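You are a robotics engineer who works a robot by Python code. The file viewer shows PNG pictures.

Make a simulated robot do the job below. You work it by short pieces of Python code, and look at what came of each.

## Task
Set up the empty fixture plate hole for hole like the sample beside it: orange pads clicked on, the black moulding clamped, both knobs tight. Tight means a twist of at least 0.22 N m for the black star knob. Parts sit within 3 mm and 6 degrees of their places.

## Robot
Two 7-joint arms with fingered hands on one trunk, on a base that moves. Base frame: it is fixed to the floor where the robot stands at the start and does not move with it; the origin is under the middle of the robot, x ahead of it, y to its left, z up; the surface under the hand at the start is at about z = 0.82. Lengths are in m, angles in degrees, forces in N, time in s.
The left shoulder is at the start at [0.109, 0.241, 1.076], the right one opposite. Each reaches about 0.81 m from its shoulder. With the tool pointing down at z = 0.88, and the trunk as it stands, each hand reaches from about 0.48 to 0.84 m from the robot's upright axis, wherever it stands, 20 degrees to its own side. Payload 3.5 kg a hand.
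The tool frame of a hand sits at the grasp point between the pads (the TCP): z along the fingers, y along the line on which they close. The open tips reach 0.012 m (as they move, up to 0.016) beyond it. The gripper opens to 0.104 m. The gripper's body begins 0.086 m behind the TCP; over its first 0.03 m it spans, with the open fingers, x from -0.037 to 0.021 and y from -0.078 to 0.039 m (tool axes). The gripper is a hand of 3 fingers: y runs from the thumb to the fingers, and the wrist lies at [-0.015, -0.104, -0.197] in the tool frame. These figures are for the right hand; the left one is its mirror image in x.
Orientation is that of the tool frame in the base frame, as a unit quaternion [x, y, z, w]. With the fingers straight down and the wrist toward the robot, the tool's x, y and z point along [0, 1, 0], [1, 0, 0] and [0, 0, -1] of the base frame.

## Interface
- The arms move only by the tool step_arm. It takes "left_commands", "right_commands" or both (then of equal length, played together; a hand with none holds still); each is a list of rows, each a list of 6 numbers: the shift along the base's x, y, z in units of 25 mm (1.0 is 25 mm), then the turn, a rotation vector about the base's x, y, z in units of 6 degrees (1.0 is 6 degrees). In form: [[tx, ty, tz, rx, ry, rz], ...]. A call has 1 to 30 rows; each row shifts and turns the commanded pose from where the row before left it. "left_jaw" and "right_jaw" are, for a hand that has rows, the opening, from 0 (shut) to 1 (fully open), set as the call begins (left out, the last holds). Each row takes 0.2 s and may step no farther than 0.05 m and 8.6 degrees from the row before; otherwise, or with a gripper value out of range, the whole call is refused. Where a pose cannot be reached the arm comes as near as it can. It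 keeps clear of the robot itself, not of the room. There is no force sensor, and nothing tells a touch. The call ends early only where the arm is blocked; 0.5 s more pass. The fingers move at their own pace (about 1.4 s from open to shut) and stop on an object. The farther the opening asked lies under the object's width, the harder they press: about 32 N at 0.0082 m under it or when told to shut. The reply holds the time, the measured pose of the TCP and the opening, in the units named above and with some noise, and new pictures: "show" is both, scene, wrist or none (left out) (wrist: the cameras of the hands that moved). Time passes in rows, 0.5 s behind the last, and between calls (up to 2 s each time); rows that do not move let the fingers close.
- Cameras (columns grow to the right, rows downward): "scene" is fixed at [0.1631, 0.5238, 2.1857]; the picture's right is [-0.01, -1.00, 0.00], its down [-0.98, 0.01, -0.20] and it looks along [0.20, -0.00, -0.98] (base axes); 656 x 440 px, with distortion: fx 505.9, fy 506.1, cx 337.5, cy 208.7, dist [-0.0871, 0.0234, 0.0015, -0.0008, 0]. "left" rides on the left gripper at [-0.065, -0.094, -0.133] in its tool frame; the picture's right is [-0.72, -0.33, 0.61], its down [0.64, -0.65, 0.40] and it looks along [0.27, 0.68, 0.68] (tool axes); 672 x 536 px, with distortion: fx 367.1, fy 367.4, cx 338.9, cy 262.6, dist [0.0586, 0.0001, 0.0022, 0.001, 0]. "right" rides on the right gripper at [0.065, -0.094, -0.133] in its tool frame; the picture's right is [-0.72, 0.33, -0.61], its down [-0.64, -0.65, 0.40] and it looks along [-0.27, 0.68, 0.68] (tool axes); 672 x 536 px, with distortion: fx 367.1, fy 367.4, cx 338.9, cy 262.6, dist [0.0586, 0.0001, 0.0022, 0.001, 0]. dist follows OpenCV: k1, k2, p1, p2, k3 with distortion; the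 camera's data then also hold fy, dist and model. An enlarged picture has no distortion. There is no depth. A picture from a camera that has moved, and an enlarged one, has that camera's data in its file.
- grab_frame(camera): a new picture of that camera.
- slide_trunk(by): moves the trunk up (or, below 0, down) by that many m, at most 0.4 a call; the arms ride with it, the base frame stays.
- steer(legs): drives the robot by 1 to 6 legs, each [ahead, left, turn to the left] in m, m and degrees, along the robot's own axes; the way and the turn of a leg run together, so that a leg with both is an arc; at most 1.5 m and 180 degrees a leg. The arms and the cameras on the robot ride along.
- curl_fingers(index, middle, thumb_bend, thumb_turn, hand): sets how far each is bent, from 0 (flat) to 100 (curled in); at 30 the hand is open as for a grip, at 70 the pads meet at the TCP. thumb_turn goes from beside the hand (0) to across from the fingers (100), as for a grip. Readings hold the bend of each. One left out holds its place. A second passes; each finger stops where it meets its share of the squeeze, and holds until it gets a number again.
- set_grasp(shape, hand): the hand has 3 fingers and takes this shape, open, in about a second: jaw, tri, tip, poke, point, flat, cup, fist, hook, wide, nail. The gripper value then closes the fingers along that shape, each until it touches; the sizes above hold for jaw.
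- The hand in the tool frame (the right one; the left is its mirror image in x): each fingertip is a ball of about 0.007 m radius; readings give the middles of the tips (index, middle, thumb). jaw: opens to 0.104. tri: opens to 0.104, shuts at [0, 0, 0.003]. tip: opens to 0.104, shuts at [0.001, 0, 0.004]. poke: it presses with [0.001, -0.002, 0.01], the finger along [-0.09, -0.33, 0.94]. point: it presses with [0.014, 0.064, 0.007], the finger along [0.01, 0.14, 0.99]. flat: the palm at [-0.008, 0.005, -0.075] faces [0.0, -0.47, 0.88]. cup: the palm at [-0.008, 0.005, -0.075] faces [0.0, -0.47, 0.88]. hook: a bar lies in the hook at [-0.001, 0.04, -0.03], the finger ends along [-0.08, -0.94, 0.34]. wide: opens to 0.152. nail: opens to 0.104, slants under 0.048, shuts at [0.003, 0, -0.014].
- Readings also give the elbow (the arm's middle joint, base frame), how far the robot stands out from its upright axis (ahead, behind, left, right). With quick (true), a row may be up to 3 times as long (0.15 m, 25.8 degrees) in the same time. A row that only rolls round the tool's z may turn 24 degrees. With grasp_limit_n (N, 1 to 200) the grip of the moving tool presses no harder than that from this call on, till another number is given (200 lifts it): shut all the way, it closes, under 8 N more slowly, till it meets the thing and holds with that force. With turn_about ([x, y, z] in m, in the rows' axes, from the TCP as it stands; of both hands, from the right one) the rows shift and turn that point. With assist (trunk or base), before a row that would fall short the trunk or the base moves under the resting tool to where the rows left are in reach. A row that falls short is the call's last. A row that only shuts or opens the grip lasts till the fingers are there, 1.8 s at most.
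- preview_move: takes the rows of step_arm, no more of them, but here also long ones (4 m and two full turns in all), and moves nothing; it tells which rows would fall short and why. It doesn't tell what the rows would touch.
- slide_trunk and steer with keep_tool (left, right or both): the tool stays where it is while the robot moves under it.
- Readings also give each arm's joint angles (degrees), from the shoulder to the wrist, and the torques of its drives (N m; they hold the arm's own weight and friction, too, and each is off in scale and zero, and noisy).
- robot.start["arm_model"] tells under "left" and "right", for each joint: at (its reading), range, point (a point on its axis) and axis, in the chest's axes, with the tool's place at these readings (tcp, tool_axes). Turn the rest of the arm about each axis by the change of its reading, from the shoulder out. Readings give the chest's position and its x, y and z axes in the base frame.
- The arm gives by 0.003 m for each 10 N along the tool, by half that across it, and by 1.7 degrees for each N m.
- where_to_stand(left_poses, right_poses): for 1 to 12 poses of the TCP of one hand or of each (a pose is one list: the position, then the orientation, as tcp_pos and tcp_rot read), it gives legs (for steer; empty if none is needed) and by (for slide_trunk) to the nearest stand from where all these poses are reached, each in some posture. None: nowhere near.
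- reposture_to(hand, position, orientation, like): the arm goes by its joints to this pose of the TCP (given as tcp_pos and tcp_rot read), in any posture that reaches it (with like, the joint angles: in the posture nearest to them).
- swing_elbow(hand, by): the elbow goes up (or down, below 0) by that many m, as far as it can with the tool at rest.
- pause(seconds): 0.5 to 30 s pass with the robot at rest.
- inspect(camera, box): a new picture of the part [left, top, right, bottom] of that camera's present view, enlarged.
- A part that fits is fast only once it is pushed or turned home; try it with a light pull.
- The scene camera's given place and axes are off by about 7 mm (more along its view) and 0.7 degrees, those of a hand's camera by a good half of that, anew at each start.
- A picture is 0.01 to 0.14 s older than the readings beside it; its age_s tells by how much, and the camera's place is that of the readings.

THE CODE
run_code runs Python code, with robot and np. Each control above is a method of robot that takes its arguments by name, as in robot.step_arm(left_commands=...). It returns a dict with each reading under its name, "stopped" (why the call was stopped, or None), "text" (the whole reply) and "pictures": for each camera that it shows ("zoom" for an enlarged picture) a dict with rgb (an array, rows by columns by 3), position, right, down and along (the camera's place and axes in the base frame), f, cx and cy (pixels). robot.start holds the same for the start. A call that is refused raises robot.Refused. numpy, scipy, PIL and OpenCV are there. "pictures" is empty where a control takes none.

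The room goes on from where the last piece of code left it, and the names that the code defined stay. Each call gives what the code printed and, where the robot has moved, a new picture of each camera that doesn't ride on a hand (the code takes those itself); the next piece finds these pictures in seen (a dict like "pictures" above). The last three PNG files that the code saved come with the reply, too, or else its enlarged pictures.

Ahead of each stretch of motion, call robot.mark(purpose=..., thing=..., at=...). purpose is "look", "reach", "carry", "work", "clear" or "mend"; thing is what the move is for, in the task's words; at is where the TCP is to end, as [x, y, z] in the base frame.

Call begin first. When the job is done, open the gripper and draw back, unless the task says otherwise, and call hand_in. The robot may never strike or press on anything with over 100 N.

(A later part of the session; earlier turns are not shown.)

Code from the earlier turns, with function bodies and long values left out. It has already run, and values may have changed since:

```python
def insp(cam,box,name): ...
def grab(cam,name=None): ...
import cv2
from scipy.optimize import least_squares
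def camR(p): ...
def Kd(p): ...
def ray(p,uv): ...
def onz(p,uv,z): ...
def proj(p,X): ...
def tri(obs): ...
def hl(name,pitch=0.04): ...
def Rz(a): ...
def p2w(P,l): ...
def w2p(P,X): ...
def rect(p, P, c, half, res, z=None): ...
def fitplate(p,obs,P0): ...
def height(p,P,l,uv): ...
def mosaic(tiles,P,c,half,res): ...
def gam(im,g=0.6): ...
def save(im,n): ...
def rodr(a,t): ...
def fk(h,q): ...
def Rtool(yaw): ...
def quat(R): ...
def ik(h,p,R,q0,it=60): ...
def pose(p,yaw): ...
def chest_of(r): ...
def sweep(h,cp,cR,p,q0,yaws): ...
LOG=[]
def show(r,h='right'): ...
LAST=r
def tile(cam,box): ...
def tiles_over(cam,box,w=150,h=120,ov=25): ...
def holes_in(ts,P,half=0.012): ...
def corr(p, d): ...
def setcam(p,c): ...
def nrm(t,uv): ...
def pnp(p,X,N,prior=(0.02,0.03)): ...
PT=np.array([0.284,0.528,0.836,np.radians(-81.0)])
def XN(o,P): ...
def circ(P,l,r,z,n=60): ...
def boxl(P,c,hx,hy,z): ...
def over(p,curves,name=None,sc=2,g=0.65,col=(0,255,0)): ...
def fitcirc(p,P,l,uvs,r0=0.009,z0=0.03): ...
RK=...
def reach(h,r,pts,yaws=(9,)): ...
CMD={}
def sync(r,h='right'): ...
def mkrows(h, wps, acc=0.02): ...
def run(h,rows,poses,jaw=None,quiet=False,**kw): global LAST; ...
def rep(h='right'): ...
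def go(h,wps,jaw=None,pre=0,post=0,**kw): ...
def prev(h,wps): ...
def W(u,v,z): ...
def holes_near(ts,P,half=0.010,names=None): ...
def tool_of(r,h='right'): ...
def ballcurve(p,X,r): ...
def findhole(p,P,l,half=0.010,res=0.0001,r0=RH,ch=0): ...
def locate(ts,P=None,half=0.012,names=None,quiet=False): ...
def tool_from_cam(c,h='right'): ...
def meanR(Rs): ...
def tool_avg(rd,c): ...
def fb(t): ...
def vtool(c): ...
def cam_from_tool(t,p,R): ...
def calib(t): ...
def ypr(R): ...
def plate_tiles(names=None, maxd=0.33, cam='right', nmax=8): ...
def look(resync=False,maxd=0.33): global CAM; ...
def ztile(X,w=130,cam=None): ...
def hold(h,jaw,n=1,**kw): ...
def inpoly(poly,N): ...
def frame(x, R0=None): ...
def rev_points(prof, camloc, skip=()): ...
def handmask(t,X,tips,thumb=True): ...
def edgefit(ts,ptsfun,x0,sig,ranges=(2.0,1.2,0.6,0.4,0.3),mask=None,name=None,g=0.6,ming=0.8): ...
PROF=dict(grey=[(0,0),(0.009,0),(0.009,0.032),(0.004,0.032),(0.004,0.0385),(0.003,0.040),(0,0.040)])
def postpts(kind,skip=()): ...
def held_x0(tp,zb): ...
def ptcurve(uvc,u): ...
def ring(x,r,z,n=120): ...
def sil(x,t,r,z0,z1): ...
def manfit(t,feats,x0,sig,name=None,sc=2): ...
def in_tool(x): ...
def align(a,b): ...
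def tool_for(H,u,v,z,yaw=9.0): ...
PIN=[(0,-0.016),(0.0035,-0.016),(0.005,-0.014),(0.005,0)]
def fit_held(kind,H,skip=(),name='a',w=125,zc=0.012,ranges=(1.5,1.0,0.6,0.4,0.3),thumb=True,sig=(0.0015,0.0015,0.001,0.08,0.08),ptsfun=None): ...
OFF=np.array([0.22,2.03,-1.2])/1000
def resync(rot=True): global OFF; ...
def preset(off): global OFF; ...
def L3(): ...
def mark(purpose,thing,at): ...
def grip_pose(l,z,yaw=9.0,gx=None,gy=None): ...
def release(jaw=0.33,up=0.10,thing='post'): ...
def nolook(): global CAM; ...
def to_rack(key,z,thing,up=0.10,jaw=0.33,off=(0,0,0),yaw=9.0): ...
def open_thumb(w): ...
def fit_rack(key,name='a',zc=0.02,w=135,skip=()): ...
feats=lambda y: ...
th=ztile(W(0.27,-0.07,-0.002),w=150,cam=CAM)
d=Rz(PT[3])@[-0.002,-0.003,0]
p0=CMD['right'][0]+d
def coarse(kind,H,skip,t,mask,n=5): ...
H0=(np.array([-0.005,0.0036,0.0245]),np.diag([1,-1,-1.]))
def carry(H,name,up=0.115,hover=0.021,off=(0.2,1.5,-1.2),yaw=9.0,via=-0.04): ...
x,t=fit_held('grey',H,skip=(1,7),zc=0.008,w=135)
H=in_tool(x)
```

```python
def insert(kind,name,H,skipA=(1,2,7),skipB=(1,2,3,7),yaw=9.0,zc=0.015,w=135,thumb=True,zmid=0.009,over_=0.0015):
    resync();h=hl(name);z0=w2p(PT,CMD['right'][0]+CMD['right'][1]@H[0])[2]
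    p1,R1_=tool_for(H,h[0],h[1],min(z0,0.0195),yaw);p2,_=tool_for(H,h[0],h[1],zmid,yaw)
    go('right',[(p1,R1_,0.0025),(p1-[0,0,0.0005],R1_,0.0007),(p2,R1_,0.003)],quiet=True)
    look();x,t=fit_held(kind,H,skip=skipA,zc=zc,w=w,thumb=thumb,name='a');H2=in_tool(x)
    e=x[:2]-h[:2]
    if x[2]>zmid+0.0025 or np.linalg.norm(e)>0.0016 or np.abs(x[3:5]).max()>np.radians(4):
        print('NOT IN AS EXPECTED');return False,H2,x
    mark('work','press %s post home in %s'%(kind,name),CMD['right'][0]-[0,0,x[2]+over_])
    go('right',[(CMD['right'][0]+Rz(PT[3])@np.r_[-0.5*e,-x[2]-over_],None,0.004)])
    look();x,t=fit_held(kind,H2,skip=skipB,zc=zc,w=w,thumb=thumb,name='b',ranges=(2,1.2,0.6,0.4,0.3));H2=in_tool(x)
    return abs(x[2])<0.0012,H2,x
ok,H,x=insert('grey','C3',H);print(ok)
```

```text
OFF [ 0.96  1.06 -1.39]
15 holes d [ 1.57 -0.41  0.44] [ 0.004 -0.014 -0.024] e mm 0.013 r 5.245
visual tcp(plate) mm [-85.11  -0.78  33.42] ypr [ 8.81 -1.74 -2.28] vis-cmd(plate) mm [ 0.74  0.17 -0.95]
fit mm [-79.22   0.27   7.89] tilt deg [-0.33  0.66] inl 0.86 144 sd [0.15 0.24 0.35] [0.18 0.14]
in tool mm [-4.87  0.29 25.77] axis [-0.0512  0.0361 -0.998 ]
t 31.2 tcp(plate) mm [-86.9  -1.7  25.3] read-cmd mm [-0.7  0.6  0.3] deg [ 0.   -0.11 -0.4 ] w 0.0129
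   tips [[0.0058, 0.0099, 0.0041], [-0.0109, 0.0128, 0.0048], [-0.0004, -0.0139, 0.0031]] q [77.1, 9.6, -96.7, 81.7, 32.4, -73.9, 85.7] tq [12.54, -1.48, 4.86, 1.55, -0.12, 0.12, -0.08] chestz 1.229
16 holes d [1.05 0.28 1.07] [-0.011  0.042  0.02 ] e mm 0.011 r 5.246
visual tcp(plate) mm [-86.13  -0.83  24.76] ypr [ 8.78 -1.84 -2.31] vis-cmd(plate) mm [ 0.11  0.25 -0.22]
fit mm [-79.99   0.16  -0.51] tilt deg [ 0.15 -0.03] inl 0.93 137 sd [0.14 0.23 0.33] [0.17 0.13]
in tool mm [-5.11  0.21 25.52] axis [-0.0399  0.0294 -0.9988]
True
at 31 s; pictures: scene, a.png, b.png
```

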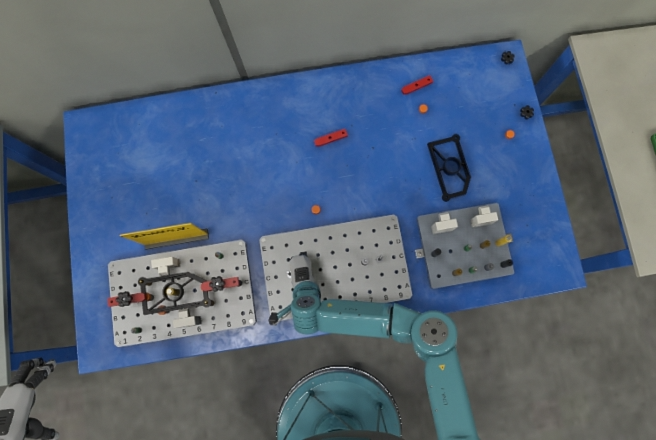

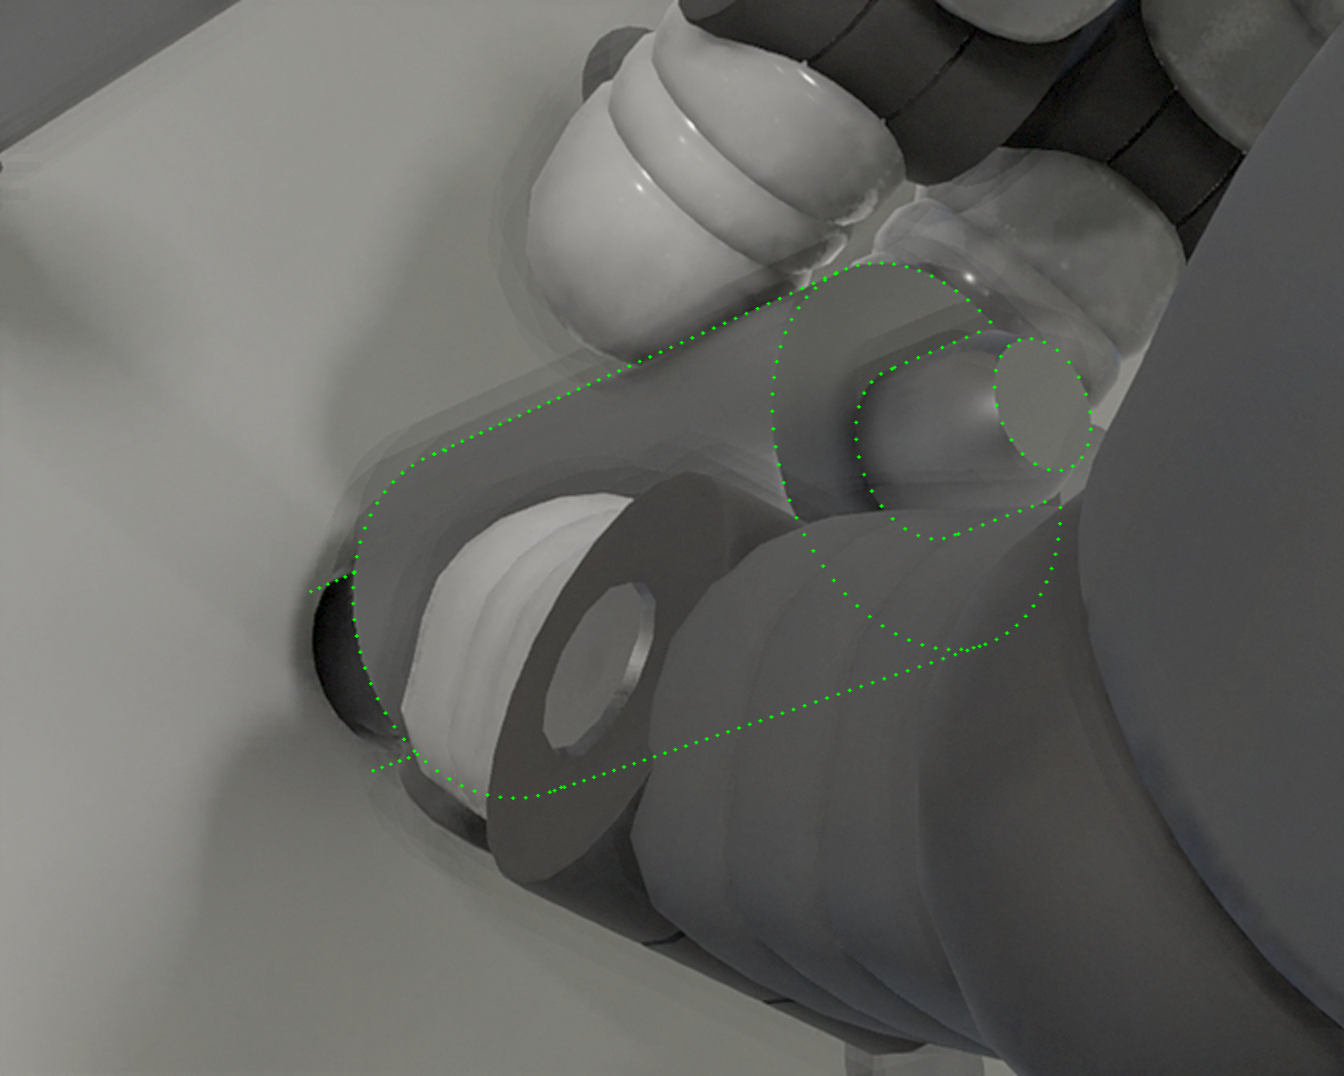

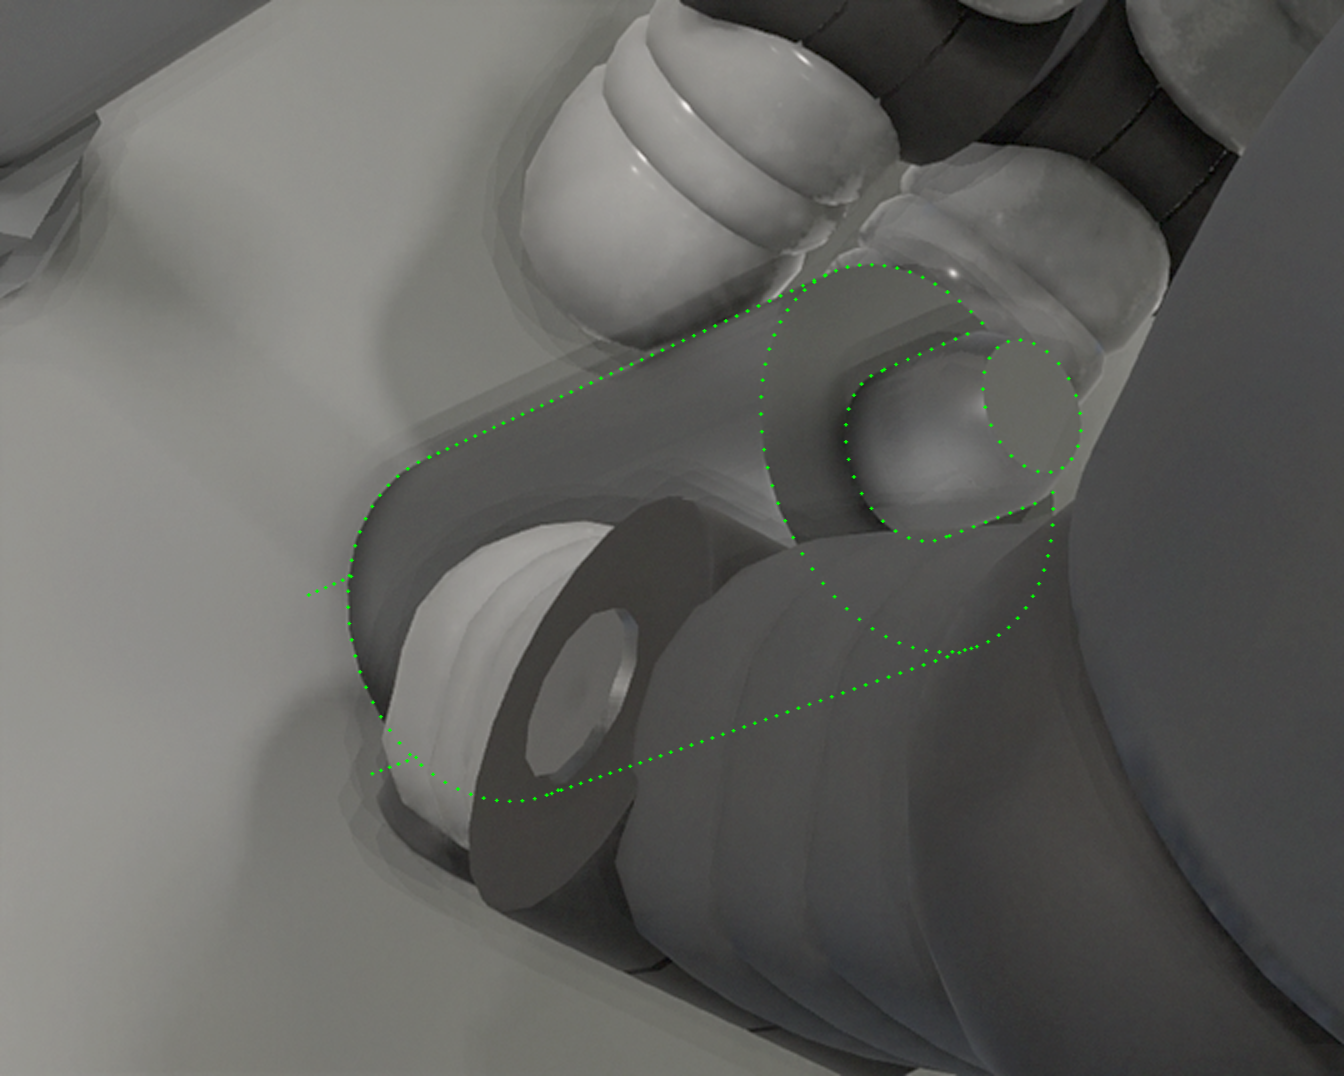

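```python
_save=save
def save(im,n,maxw=900):
    if im.shape[1]>maxw: im=cv2.resize(im,None,fx=maxw/im.shape[1],fy=maxw/im.shape[1],interpolation=cv2.INTER_AREA)
    _save(im,n)
GX,GY=-0.0045,0.001
release()
r=to_rack('grey3',0.024,'grey post in the rack',off=(1,0,-1.5))
nolook();x,Hr=fit_rack('grey3',skip=(4,))
```

```text
t 36.5 tcp(plate) mm [398.8 -71.5  25.8] read-cmd mm [-0.7  1.6  1.8] deg [ 0.1  -0.24 -0.24] w 0.0353
   tips [[0.0059, 0.0236, 0.004], [-0.0111, 0.0248, 0.0039], [-0.0003, -0.0251, 0.0032]] q [70.1, 81.6, -93.0, 94.5, 61.9, -27.0, 32.1] tq [6.59, 5.17, 6.14, 0.39, -0.06, 0.48, -0.08] chestz 1.2324
read tcp(plate) mm [398.09 -71.88  24.71] ypr [ 8.88 -0.16  0.03] read-cmd(plate) [-2.41 -0.88  0.71]
fit mm [404.73 -68.44  -2.05] tilt deg [-0.31  0.  ] inl 0.95 170 sd [0.1  0.16 0.23] [0.13 0.11]
in tool mm [-6.65  3.38 26.77] axis [ 0.0004  0.0082 -1.    ]
at 36 s; pictures: scene, a.png
```

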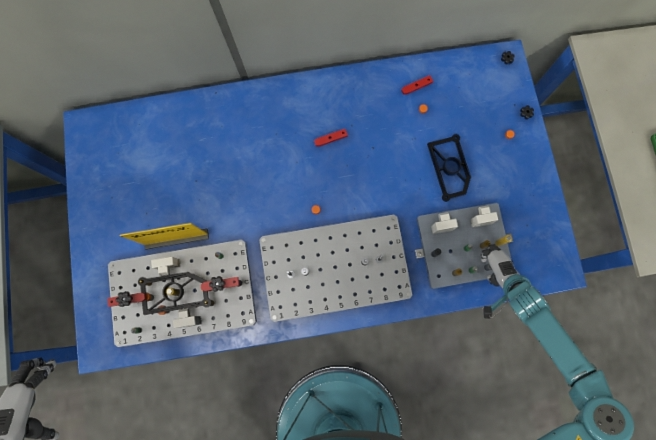

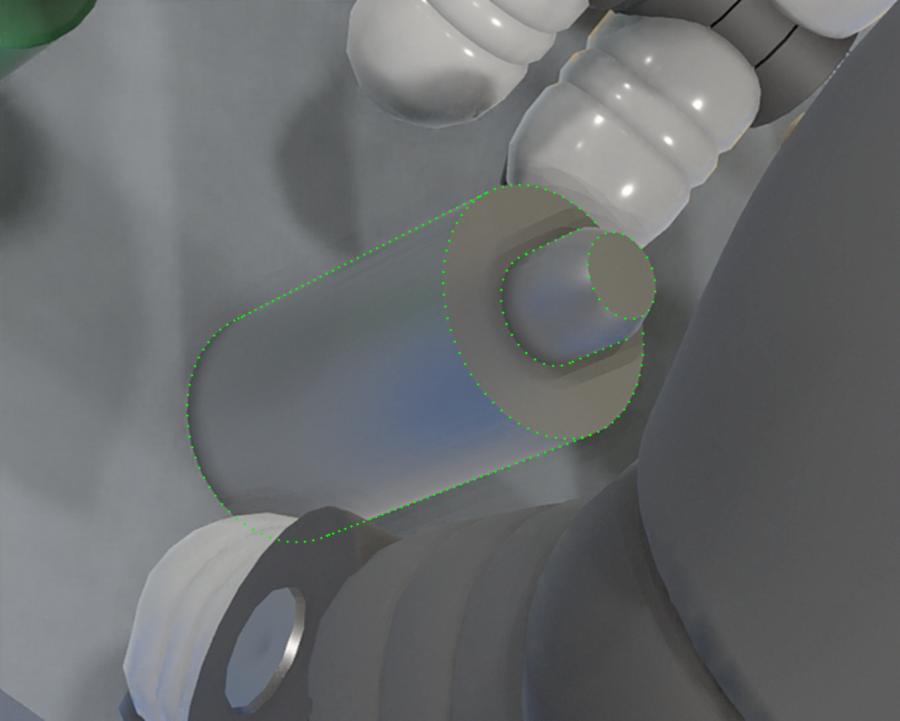

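```python
def centre(Hr,zb,gx=None,gy=None):
    global OFF
    R=CMD['right'][1];d=R@(Hr[0]-[GX if gx is None else gx,GY if gy is None else gy,zb])
    print('centre by',np.round(d@Rz(PT[3])*1000,2))
    if np.linalg.norm(d[:2])>0.0008 or abs(d[2])>0.002: go('right',[(CMD['right'][0]+d,None,0.006)],quiet=True);return (np.array([GX if gx is None else gx,GY if gy is None else gy,zb]),Hr[1])
    return Hr
Hr=centre(Hr,0.0245)
r=hold('right',0.115);print(r['right_bend'])
nolook()
x,t=fit_held('grey',Hr,skip=(1,2,3,7),zc=0.02,ranges=(3,2,1.2,0.6,0.4,0.3));H=in_tool(x);print((H[0]+H[1][:,2]*0.021)*1000)
```

```text
centre by [ 2.15  2.38 -2.27]
t 38.4 tcp(plate) mm [397.8 -70.1  21.7] read-cmd mm [-2.2  4.5 -0. ] deg [ 0.19 -0.31 -0.24] w 0.0164
   tips [[0.0044, 0.0059, -0.0009], [-0.0114, 0.016, 0.0016], [0.004, -0.004, -0.0011]] q [74.9, 80.9, -99.2, 93.5, 62.1, -25.5, 32.7] tq [7.39, 5.72, 6.28, -1.84, -0.42, 0.23, -0.18] chestz 1.2314
[72.0, 64.0, 66.0, 100.0]
read tcp(plate) mm [397.9  -70.27  21.07] ypr [ 8.89 -0.19  0.06] read-cmd(plate) [-4.74 -1.65 -0.66]
fit mm [406.05 -67.7   -2.8 ] tilt deg [-1.81 -1.75] inl 0.45 67 sd [0.3  0.56 0.68] [0.6 0.3]
in tool mm [-8.17  2.51 23.87] axis [ 0.0318  0.0348 -0.9989]
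[-7.5018  3.2424  2.8904]
at 38 s; pictures: scene, a.png
```

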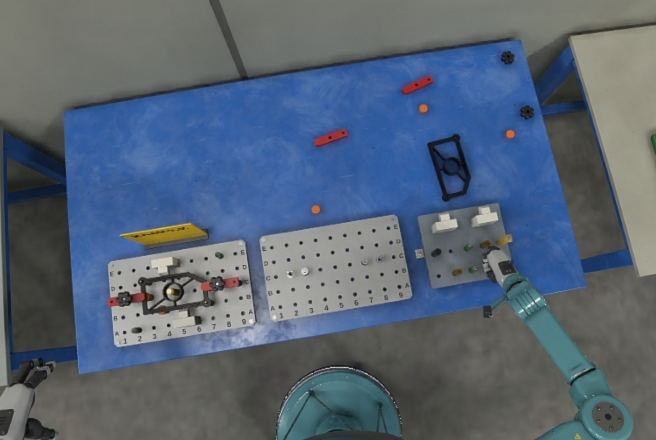

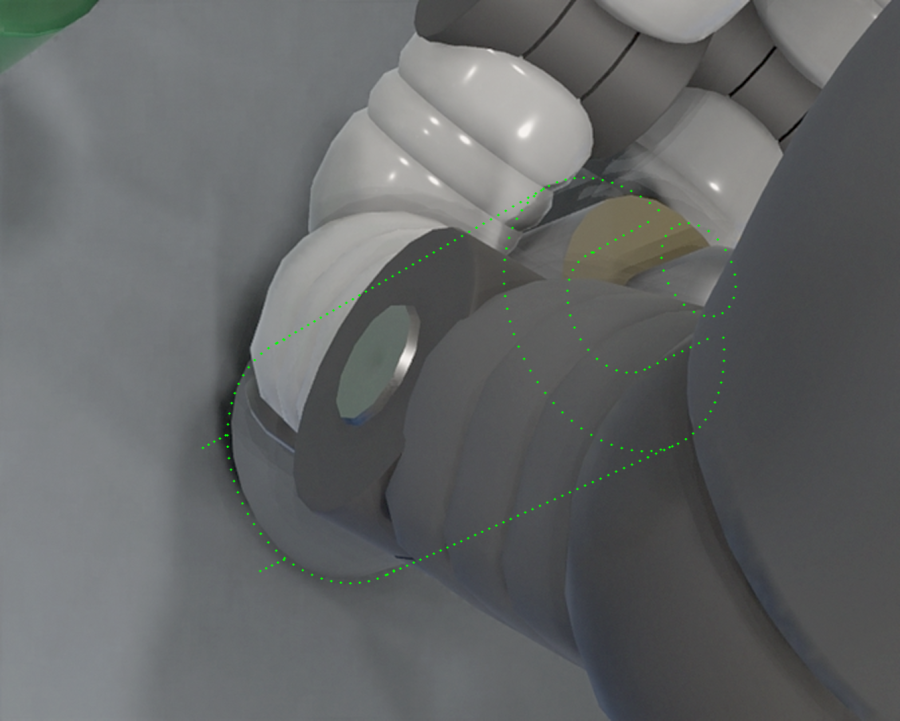

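```python
for h,p_,R_,r in LOG: print(r['clock'],r['right_gripper_width'],r['right_bend'],np.round(np.array(r['right_fingertips']).ravel()*1000,1))
mark('mend','regrip grey post in the rack',CMD['right'][0]+Rz(PT[3])@[0.0035,0,0])
r=go('right',[(CMD['right'][0]+Rz(PT[3])@[0.0035,0.0005,0],None,0.004)],jaw=0.30,pre=2)
nolook();x,Hr=fit_rack('grey3',skip=(4,));print(r['right_bend'])
```

```text
9.4 0.0347 [57.0, 57.0, 56.0, 100.0] [  6.1  23.8   3.7 -10.5  23.3   3.1   0.4 -24.7   3.3]
10.6 0.0347 [57.0, 57.0, 56.0, 100.0] [  6.1  23.8   3.7 -10.5  23.3   3.1   0.4 -24.7   3.3]
12.1 0.0104 [68.0, 67.0, 64.0, 100.0] [  6.    9.9   4.5 -10.7   9.5   3.9   1.3 -15.1   3.2]
13.6 0.0032 [74.0, 63.0, 67.0, 100.0] [  4.3  -4.5   0.2 -11.5  14.2   6.6  -1.9 -10.7   2. ]
15.8 0.0007 [74.0, 64.0, 68.0, 100.0] [  4.3  -4.5   0.2 -11.9  12.9   5.7  -2.1 -10.3   3.2]
17.0 0.0007 [74.0, 64.0, 68.0, 100.0] [  4.3  -4.5   0.2 -11.9  12.9   5.7  -0.8  -9.7   3. ]
17.9 0.0007 [74.0, 65.0, 68.0, 100.0] [  4.3  -4.5   0.2 -12.9  12.3   5.   -0.8  -9.7   3. ]
19.5 0.0357 [57.0, 57.0, 55.0, 100.0] [  6.1  24.7   3.9 -10.9  25.2   3.1   0.1 -24.9   3.1]
22.3 0.0361 [57.0, 57.0, 55.0, 100.0] [  6.1  24.7   3.9 -10.9  25.2   3.1  -0.5 -26.    3.4]
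23.6 0.0127 [70.0, 66.0, 65.0, 100.0] [  5.8  10.4   2.8 -12.3  12.    3.2   0.5 -10.8   1.1]
25.3 0.0132 [69.0, 66.0, 65.0, 100.0] [  5.8  10.4   2.8 -10.8  12.7   2.8   0.8 -12.3   2.3]
28.6 0.0113 [69.0, 65.0, 65.0, 100.0] [  5.1   9.    2.5 -10.9  12.8   4.8   0.  -13.7   3. ]
30.1 0.0117 [68.0, 66.0, 65.0, 100.0] [  6.2  10.4   3.5 -10.9  12.8   4.8   0.2 -12.3   1.7]
31.2 0.0129 [68.0, 65.0, 64.0, 100.0] [  5.8   9.9   4.1 -10.9  12.8   4.8  -0.4 -13.9   3.1]
32.6 0.0353 [57.0, 57.0, 57.0, 100.0] [  5.9  23.6   4.  -11.1  24.8   3.9  -0.3 -25.1   3.2]
36.5 0.0353 [57.0, 57.0, 57.0, 100.0] [  5.9  23.6   4.  -11.1  24.8   3.9  -0.3 -25.1   3.2]
37.1 0.0353 [57.0, 57.0, 57.0, 100.0] [  5.9  23.6   4.  -11.1  24.8   3.9  -0.3 -25.1   3.2]
38.4 0.0164 [72.0, 64.0, 66.0, 100.0] [  4.4   5.9  -0.9 -11.4  16.    1.6   4.   -4.   -1.1]
t 40.2 tcp(plate) mm [404.2 -67.   22.9] read-cmd mm [0.8 2.1 1.2] deg [ 0.03 -0.32 -0.24] w 0.0292
   tips [[0.0051, 0.0231, 0.0044], [-0.0111, 0.0234, 0.0033], [-0.0001, -0.0227, 0.0033]] q [75.1, 80.7, -99.2, 92.1, 64.5, -25.1, 30.1] tq [7.43, 4.8, 5.6, -0.14, 0.01, 0.54, -0.04] chestz 1.2324
read tcp(plate) mm [404.67 -67.41  22.01] ypr [ 8.86 -0.19 -0.01] read-cmd(plate) [-1.48  0.71  0.29]
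fit mm [404.54 -67.38  -1.68] tilt deg [-0.3  -0.01] inl 0.94 200 sd [0.08 0.13 0.19] [0.12 0.1 ]
in tool mm [ 0.13 -0.05 23.7 ] axis [-0.0001  0.0086 -1.    ]
[58.0, 58.0, 59.0, 100.0]
at 40 s; pictures: scene, a.png
```

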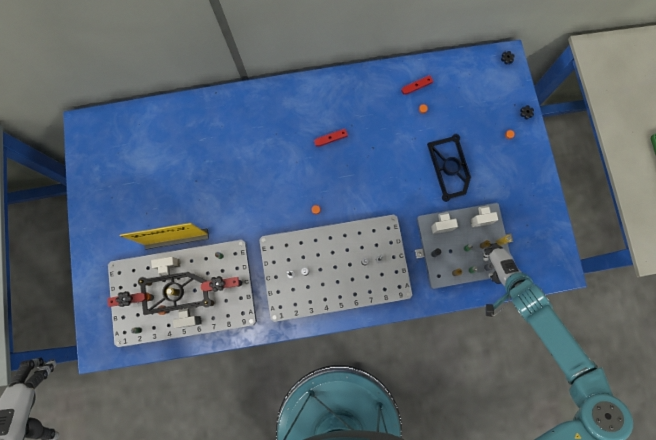

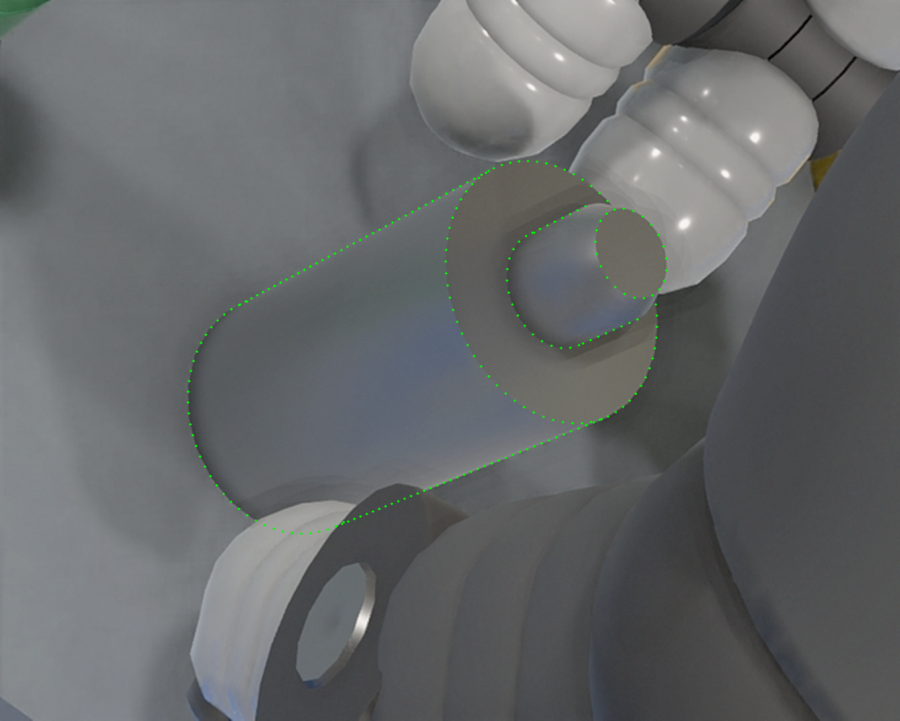

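```python
def curl(i,m,t,h='right',**kw):
    global LAST
    r=robot.curl_fingers(index=i,middle=m,thumb_bend=t,hand=h,**kw);LAST=r
    LOG.append((h,CMD[h][0].copy(),CMD[h][1].copy(),{k:v for k,v in r.items() if k!='pictures'}));rep(h);print('   bend',r[h+'_bend'],r['stopped']);return r
r=curl(65.5,68,65.5)
nolook()
x,t=fit_held('grey',Hr,skip=(1,2,3,7),zc=0.02,ranges=(3,2,1.2,0.6,0.4,0.3));H=in_tool(x);print((H[0]+H[1][:,2]*0.021)*1000)
```

```text
t 41.5 tcp(plate) mm [404.1 -67.   22.8] read-cmd mm [0.7 2.2 1.1] deg [ 0.03 -0.32 -0.4 ] w 0.0138
   tips [[0.0058, 0.0134, 0.0037], [-0.011, 0.0103, 0.0032], [-0.0004, -0.0149, 0.0022]] q [75.1, 80.7, -99.2, 92.1, 64.4, -25.1, 30.2] tq [6.74, 4.19, 5.68, -0.05, -0.09, 0.6, 0.01] chestz 1.2323
   bend [65.0, 68.0, 63.0, 100.0] None
read tcp(plate) mm [404.57 -67.47  21.9 ] ypr [ 8.81 -0.19 -0.01] read-cmd(plate) [-1.57  0.65  0.18]
fit mm [404.4  -68.12  -0.98] tilt deg [-3.38  1.57] inl 0.96 171 sd [0.09 0.17 0.26] [0.14 0.12]
in tool mm [ 0.17 -0.73 22.88] axis [-0.0273  0.0623 -0.9977]
[-0.4027  0.583   1.9264]
at 41 s; pictures: scene, a.png
```

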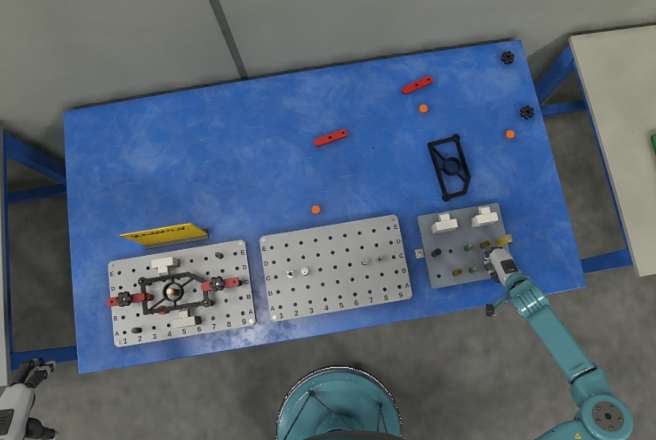

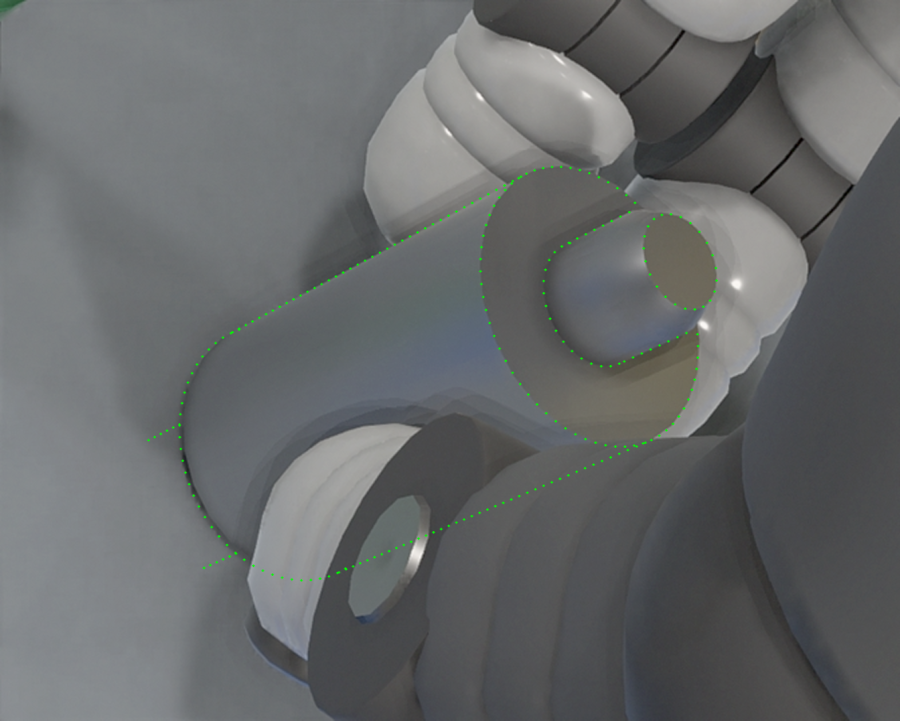

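```python
def lift(x,l,zt=0.021,top=0.06):
    # ease the leaning post upright, then draw it out
    o,Rp=frame(x);lean=Rz(PT[3]).T@Rp[:,2]*(zt+0.006);d=Rz(PT[3])@[-lean[0],-lean[1],0];p0=CMD['right'][0]+d
    return go('right',[(p0+[0,0,0.0005],None,0.004),(p0+[0,0,0.02],None,0.008),(p0+[0,0,top],None,0.025)])
mark('carry','grey post to hole B4',W(-0.04,-0.04,0.024))
r=lift(x,RK['grey3']);print(r['right_bend'])
nolook()
H0=(H[0]+H[1][:,2]*0.021+[0,0,0.021],np.diag([1,-1,-1.]))
x,t=fit_held('grey',H0,skip=(1,7),zc=0.013,ranges=(3,2,1.2,0.6,0.4,0.3),sig=(0.003,0.003,0.001,0.1,0.1));H=in_tool(x)
```

```text
t 43.1 tcp(plate) mm [403.8 -69.   82.1] read-cmd mm [0.4 1.7 0.4] deg [-0.05 -0.41 -0.24] w 0.0137
   tips [[0.0074, 0.0129, 0.0037], [-0.0098, 0.0108, 0.0047], [0.0, -0.0151, 0.0055]] q [80.0, 85.7, -94.0, 98.2, 70.3, -34.9, 24.4] tq [6.64, 2.95, 6.48, 0.37, -0.08, 0.61, -0.03] chestz 1.2324
[66.0, 68.0, 69.0, 100.0]
read tcp(plate) mm [404.78 -69.16  81.85] ypr [ 8.89 -0.22 -0.04] read-cmd(plate) [-0.62  0.55  0.12]
fit mm [405.02 -67.51  57.56] tilt deg [ 4.08 -1.36] inl 0.98 180 sd [0.11 0.19 0.31] [0.11 0.09]
in tool mm [-0.21  1.56 24.3 ] axis [ 0.0227 -0.0673 -0.9975]
at 43 s; pictures: scene, a.png
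```

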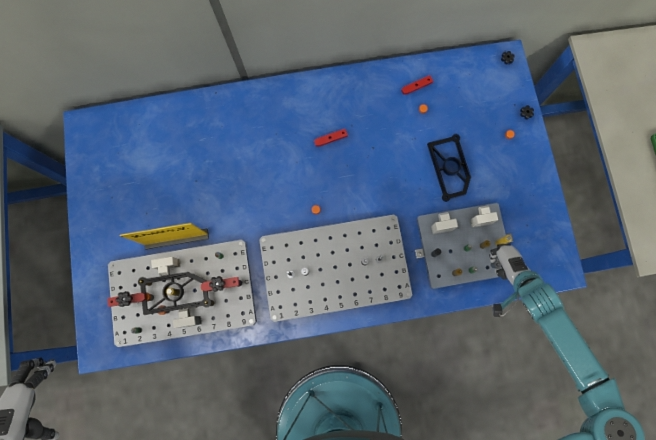

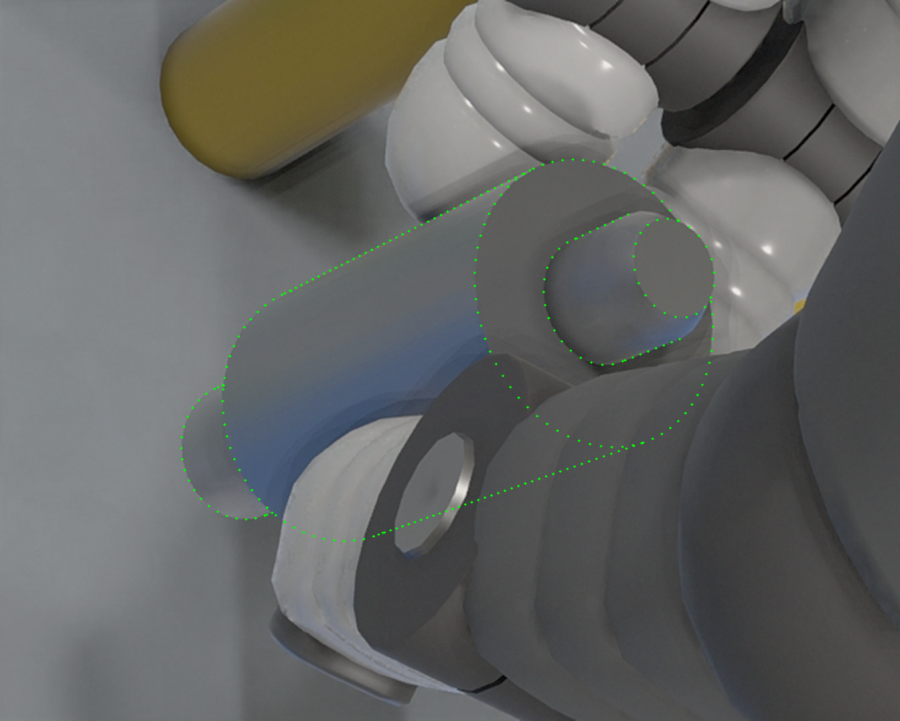

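```python
OFF0=OFF.copy()
r=carry(H,'B4',off=(1.5,1.2,-1.6),via=-0.05);print(r['right_bend'])
look();x,t=fit_held('grey',H,skip=(1,7),zc=0.008,w=135,ranges=(2.5,1.5,1,0.6,0.4,0.3));H=in_tool(x)
```

```text
t 46.5 tcp(plate) mm [-42.6 -40.7  47.5] read-cmd mm [-1.3  2.8  2.2] deg [ 0.16 -0.37 -0.09] w 0.0136
   tips [[0.0074, 0.0129, 0.0037], [-0.0098, 0.0108, 0.0047], [0.0, -0.0151, 0.0055]] q [78.0, 22.5, -93.9, 98.5, 38.0, -76.1, 86.0] tq [12.84, -0.75, 5.9, 1.36, -0.64, 0.28, 0.0] chestz 1.2312
[66.0, 68.0, 69.0, 100.0]
16 holes d [ 0.57 -0.39  0.17] [ 0.009  0.046 -0.051] e mm 0.012 r 5.241
visual tcp(plate) mm [-41.26 -39.99  47.01] ypr [8.99 3.44 1.51] vis-cmd(plate) mm [-1.61 -0.06  1.67]
fit mm [-41.55 -39.75  22.26] tilt deg [ 0.19 -0.18] inl 0.95 174 sd [0.11 0.18 0.33] [0.13 0.1 ]
in tool mm [-0.36  1.72 24.7 ] axis [ 0.0296 -0.0634 -0.9976]
at 46 s; pictures: scene, a.png
```

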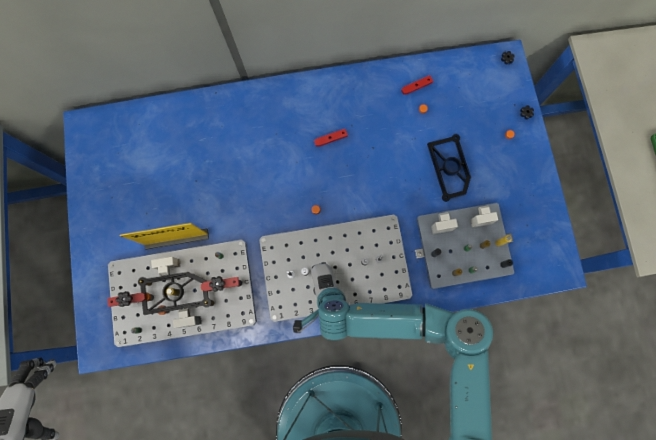

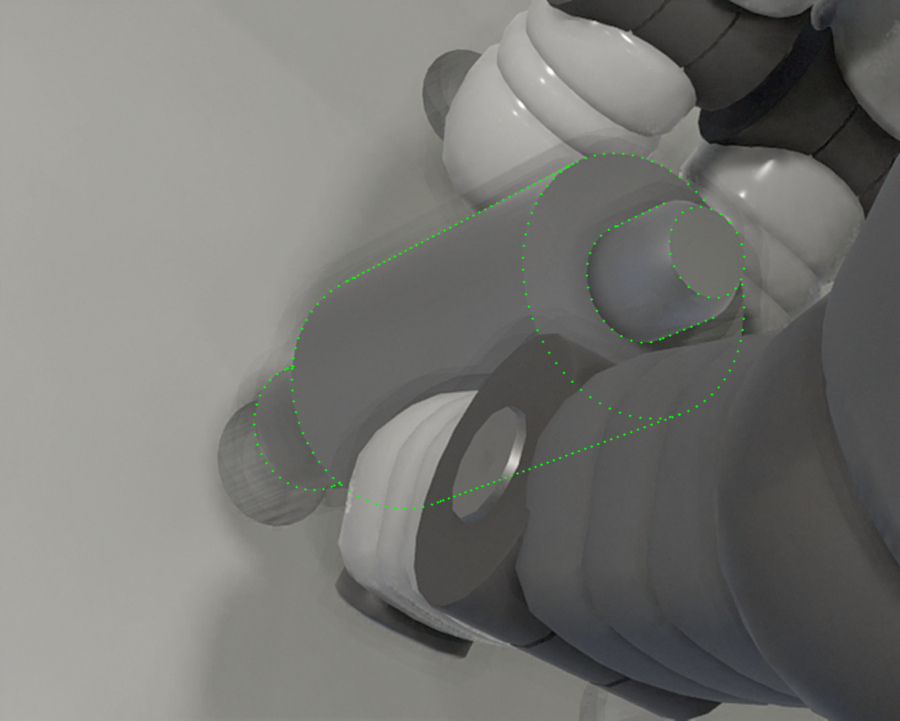

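```python
ok,H,x=insert('grey','B4',H);print(ok)
PROF['green']=PIN+[(0.008,0),(0.008,0.030),(0.0,0.030)]
GX,GY=-0.0005,0.0
if ok:
    release(0.31)
    r=to_rack('green1',0.023,'green post in the rack',off=(-0.3,-1.5,-0.5),jaw=0.31)
    nolook();t=ztile(W(0.36,-0.07,0.02),w=135,cam=CAM)
    over(t,[circ(PT,RK['green1'],0.008,-0.002),circ(PT,RK['green1'],0.008,0.028),ballcurve(t,W(0.36,-0.07,0.035),0.007)],'c')
```

```text
OFF [-0.11  1.14  0.07]
15 holes d [ 0.31 -0.17  0.44] [0.06  0.032 0.05 ] e mm 0.016 r 5.244
visual tcp(plate) mm [-38.67 -39.49  32.82] ypr [9.   3.94 1.63] vis-cmd(plate) mm [ 0.96  0.67 -0.94]
fit mm [-39.35 -39.58   8.03] tilt deg [-0.62  0.87] inl 0.95 150 sd [0.11 0.19 0.35] [0.15 0.13]
in tool mm [-0.02  1.61 24.75] axis [ 0.0133 -0.0578 -0.9982]
t 49.0 tcp(plate) mm [-38.9 -40.7  24.3] read-cmd mm [-0.2 -1.1  0.1] deg [-0.12  0.13 -0.15] w 0.0136
   tips [[0.0074, 0.0129, 0.0037], [-0.0094, 0.0103, 0.0029], [0.0, -0.0151, 0.0055]] q [76.4, 22.1, -95.8, 96.2, 36.4, -73.2, 86.8] tq [10.75, -0.58, 4.96, 1.86, -0.12, 0.06, -0.06] chestz 1.231
17 holes d [ 0.28  1.03 -0.84] [ 0.029 -0.031  0.008] e mm 0.013 r 5.243
visual tcp(plate) mm [-39.37 -40.39  23.78] ypr [8.96 3.83 1.66] vis-cmd(plate) mm [ 0.59 -0.03 -0.45]
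fit mm [-39.69 -40.08  -0.49] tilt deg [0.07 0.02] inl 0.97 153 sd [0.1  0.18 0.33] [0.14 0.11]
in tool mm [-0.38  1.93 24.2 ] axis [ 0.0285 -0.068  -0.9973]
True
t 53.9 tcp(plate) mm [359.8 -65.4  22.1] read-cmd mm [ 4.6  0.4 -0.9] deg [-0.1   0.24 -0.08] w 0.0331
   tips [[0.0061, 0.0242, 0.0042], [-0.0108, 0.0225, 0.0047], [0.0004, -0.024, 0.0031]] q [75.5, 78.5, -99.2, 98.5, 52.4, -30.5, 44.2] tq [7.55, 4.63, 5.74, 0.48, -0.17, 0.42, 0.0] chestz 1.2323
read tcp(plate) mm [360.26 -66.    22.24] ypr [ 8.98  0.14 -0.03] read-cmd(plate) [ 0.76  4.   -0.76]
at 54 s; pictures: scene, a.png, b.png, c.png
```

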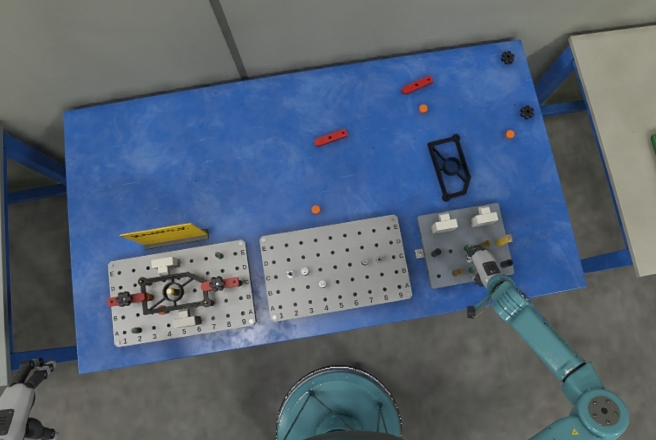

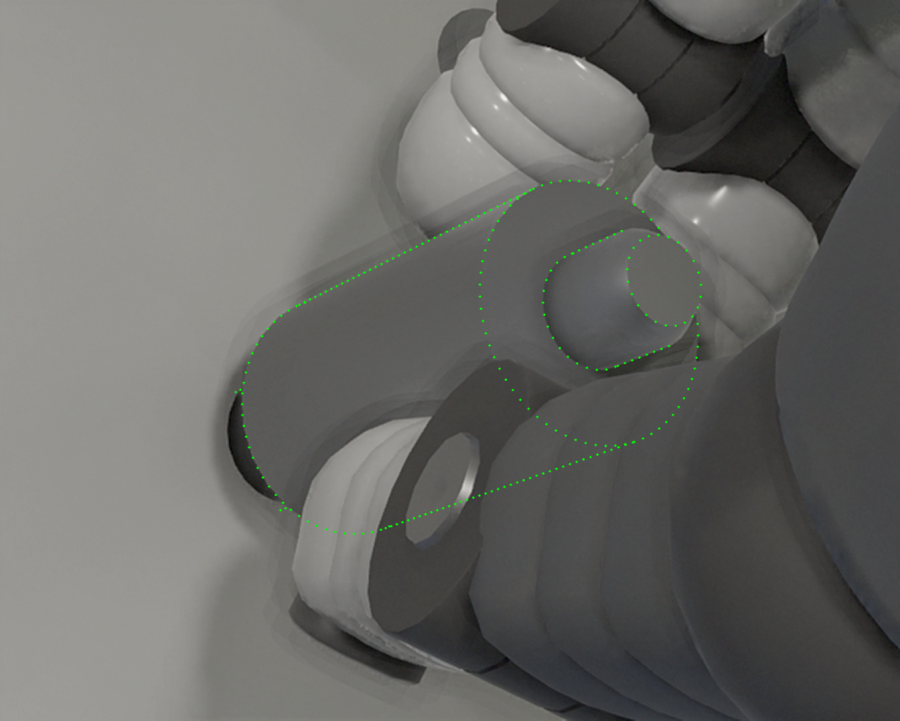

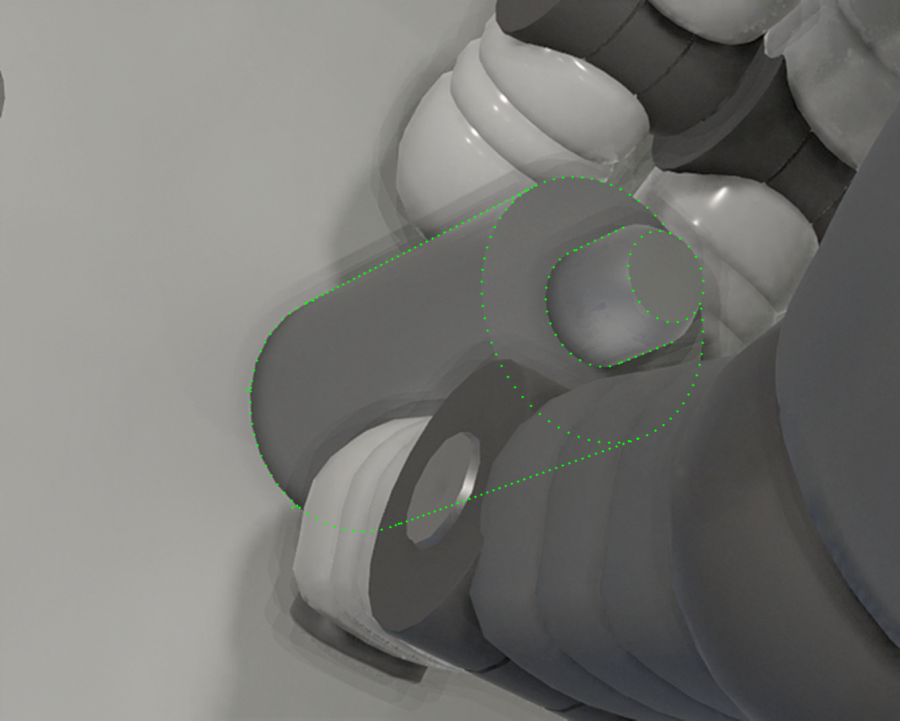

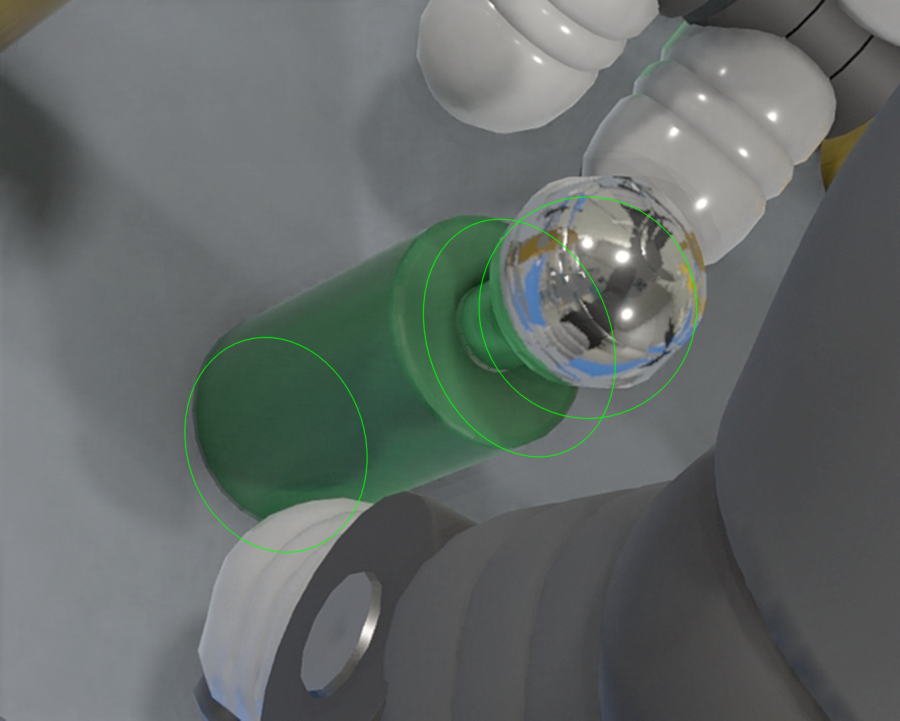

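```python
def manfit(t,feats,x0,sig,name=None,sc=900/672):
    x0=np.array(x0,float);sig=np.array(sig,float)
    def curves(y): 
        out=[]
        for ft,pts in feats(y):
            o,R=frame(y[:5])
            out.append(([ring(y[:5],ft[1],ft[2])] if ft[0]=='c' else [ballcurve(t,o+R[:,2]*ft[2],ft[1])] if ft[0]=='b' else sil(y[:5],t,*ft[1:]),pts))
        return out
    def F(y):
        r=[]
        for cs,pts in curves(y):
            uvs=[proj(t,c) for c in cs]
            for u in pts:
                u=(np.array(u)+0.5)/sc-0.5;r.append(min([ptcurve(c,u) for c in uvs],key=abs))
        return np.r_[r,(y-x0)/sig]
    s=least_squares(F,x0,x_scale=sig);sd=np.sqrt(np.diag(np.linalg.inv(s.jac.T@s.jac)))
    print('fit',np.round(s.x[:3]*1000,2),np.round(np.degrees(s.x[3:5]),2),np.round(s.x[5:]*1000,2),'rms px',np.round(np.sqrt(np.mean(s.fun[:-len(x0)]**2)),2),'sd',np.round(sd[:3]*1000,2),np.round(np.degrees(sd[3:5]),2),np.round(sd[5:]*1000,2))
    if name: over(t,[c for cs,_ in curves(s.x) for c in cs],name,g=0.6)
    return s.x
feats=lambda y:[(('c',y[5],0),[(195,405),(203,365),(228,333),(205,460),(235,505)]),(('c',y[5],y[6]),[(392,300),(400,265),(425,230),(400,350),(430,405),(480,441)]),(('b',y[7],y[8]),[(502,280),(600,176),(706,285),(610,388),(530,210),(680,355)]),(('s',y[5],0,0.025),[(300,293),(380,254),(400,488),(470,461)]),(('c',y[9],y[10]),[(458,320),(470,290),(478,360),(500,372)])]
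x=manfit(t,feats,[0.36,-0.069,-0.002,0,0,0.008,0.025,0.0065,0.037,0.003,0.026],[0.003,0.003,0.0005,0.002,0.002,0.001,0.003,0.001,0.003,0.001,0.003],'a');Hr=in_tool(x[:5])
```

```text
fit [359.66 -68.18  -1.98] [0.13 0.2 ] [ 7.83 25.55  6.67 38.06  3.07 26.4 ] rms px 1.26 sd [0.21 0.3  0.5 ] [0.11 0.09] [0.05 0.15 0.04 0.19 0.11 0.26]
in tool mm [ 0.61 -2.12 24.22] axis [-0.0041 -0.0048 -1.    ]
at 54 s; pictures: a.png
```

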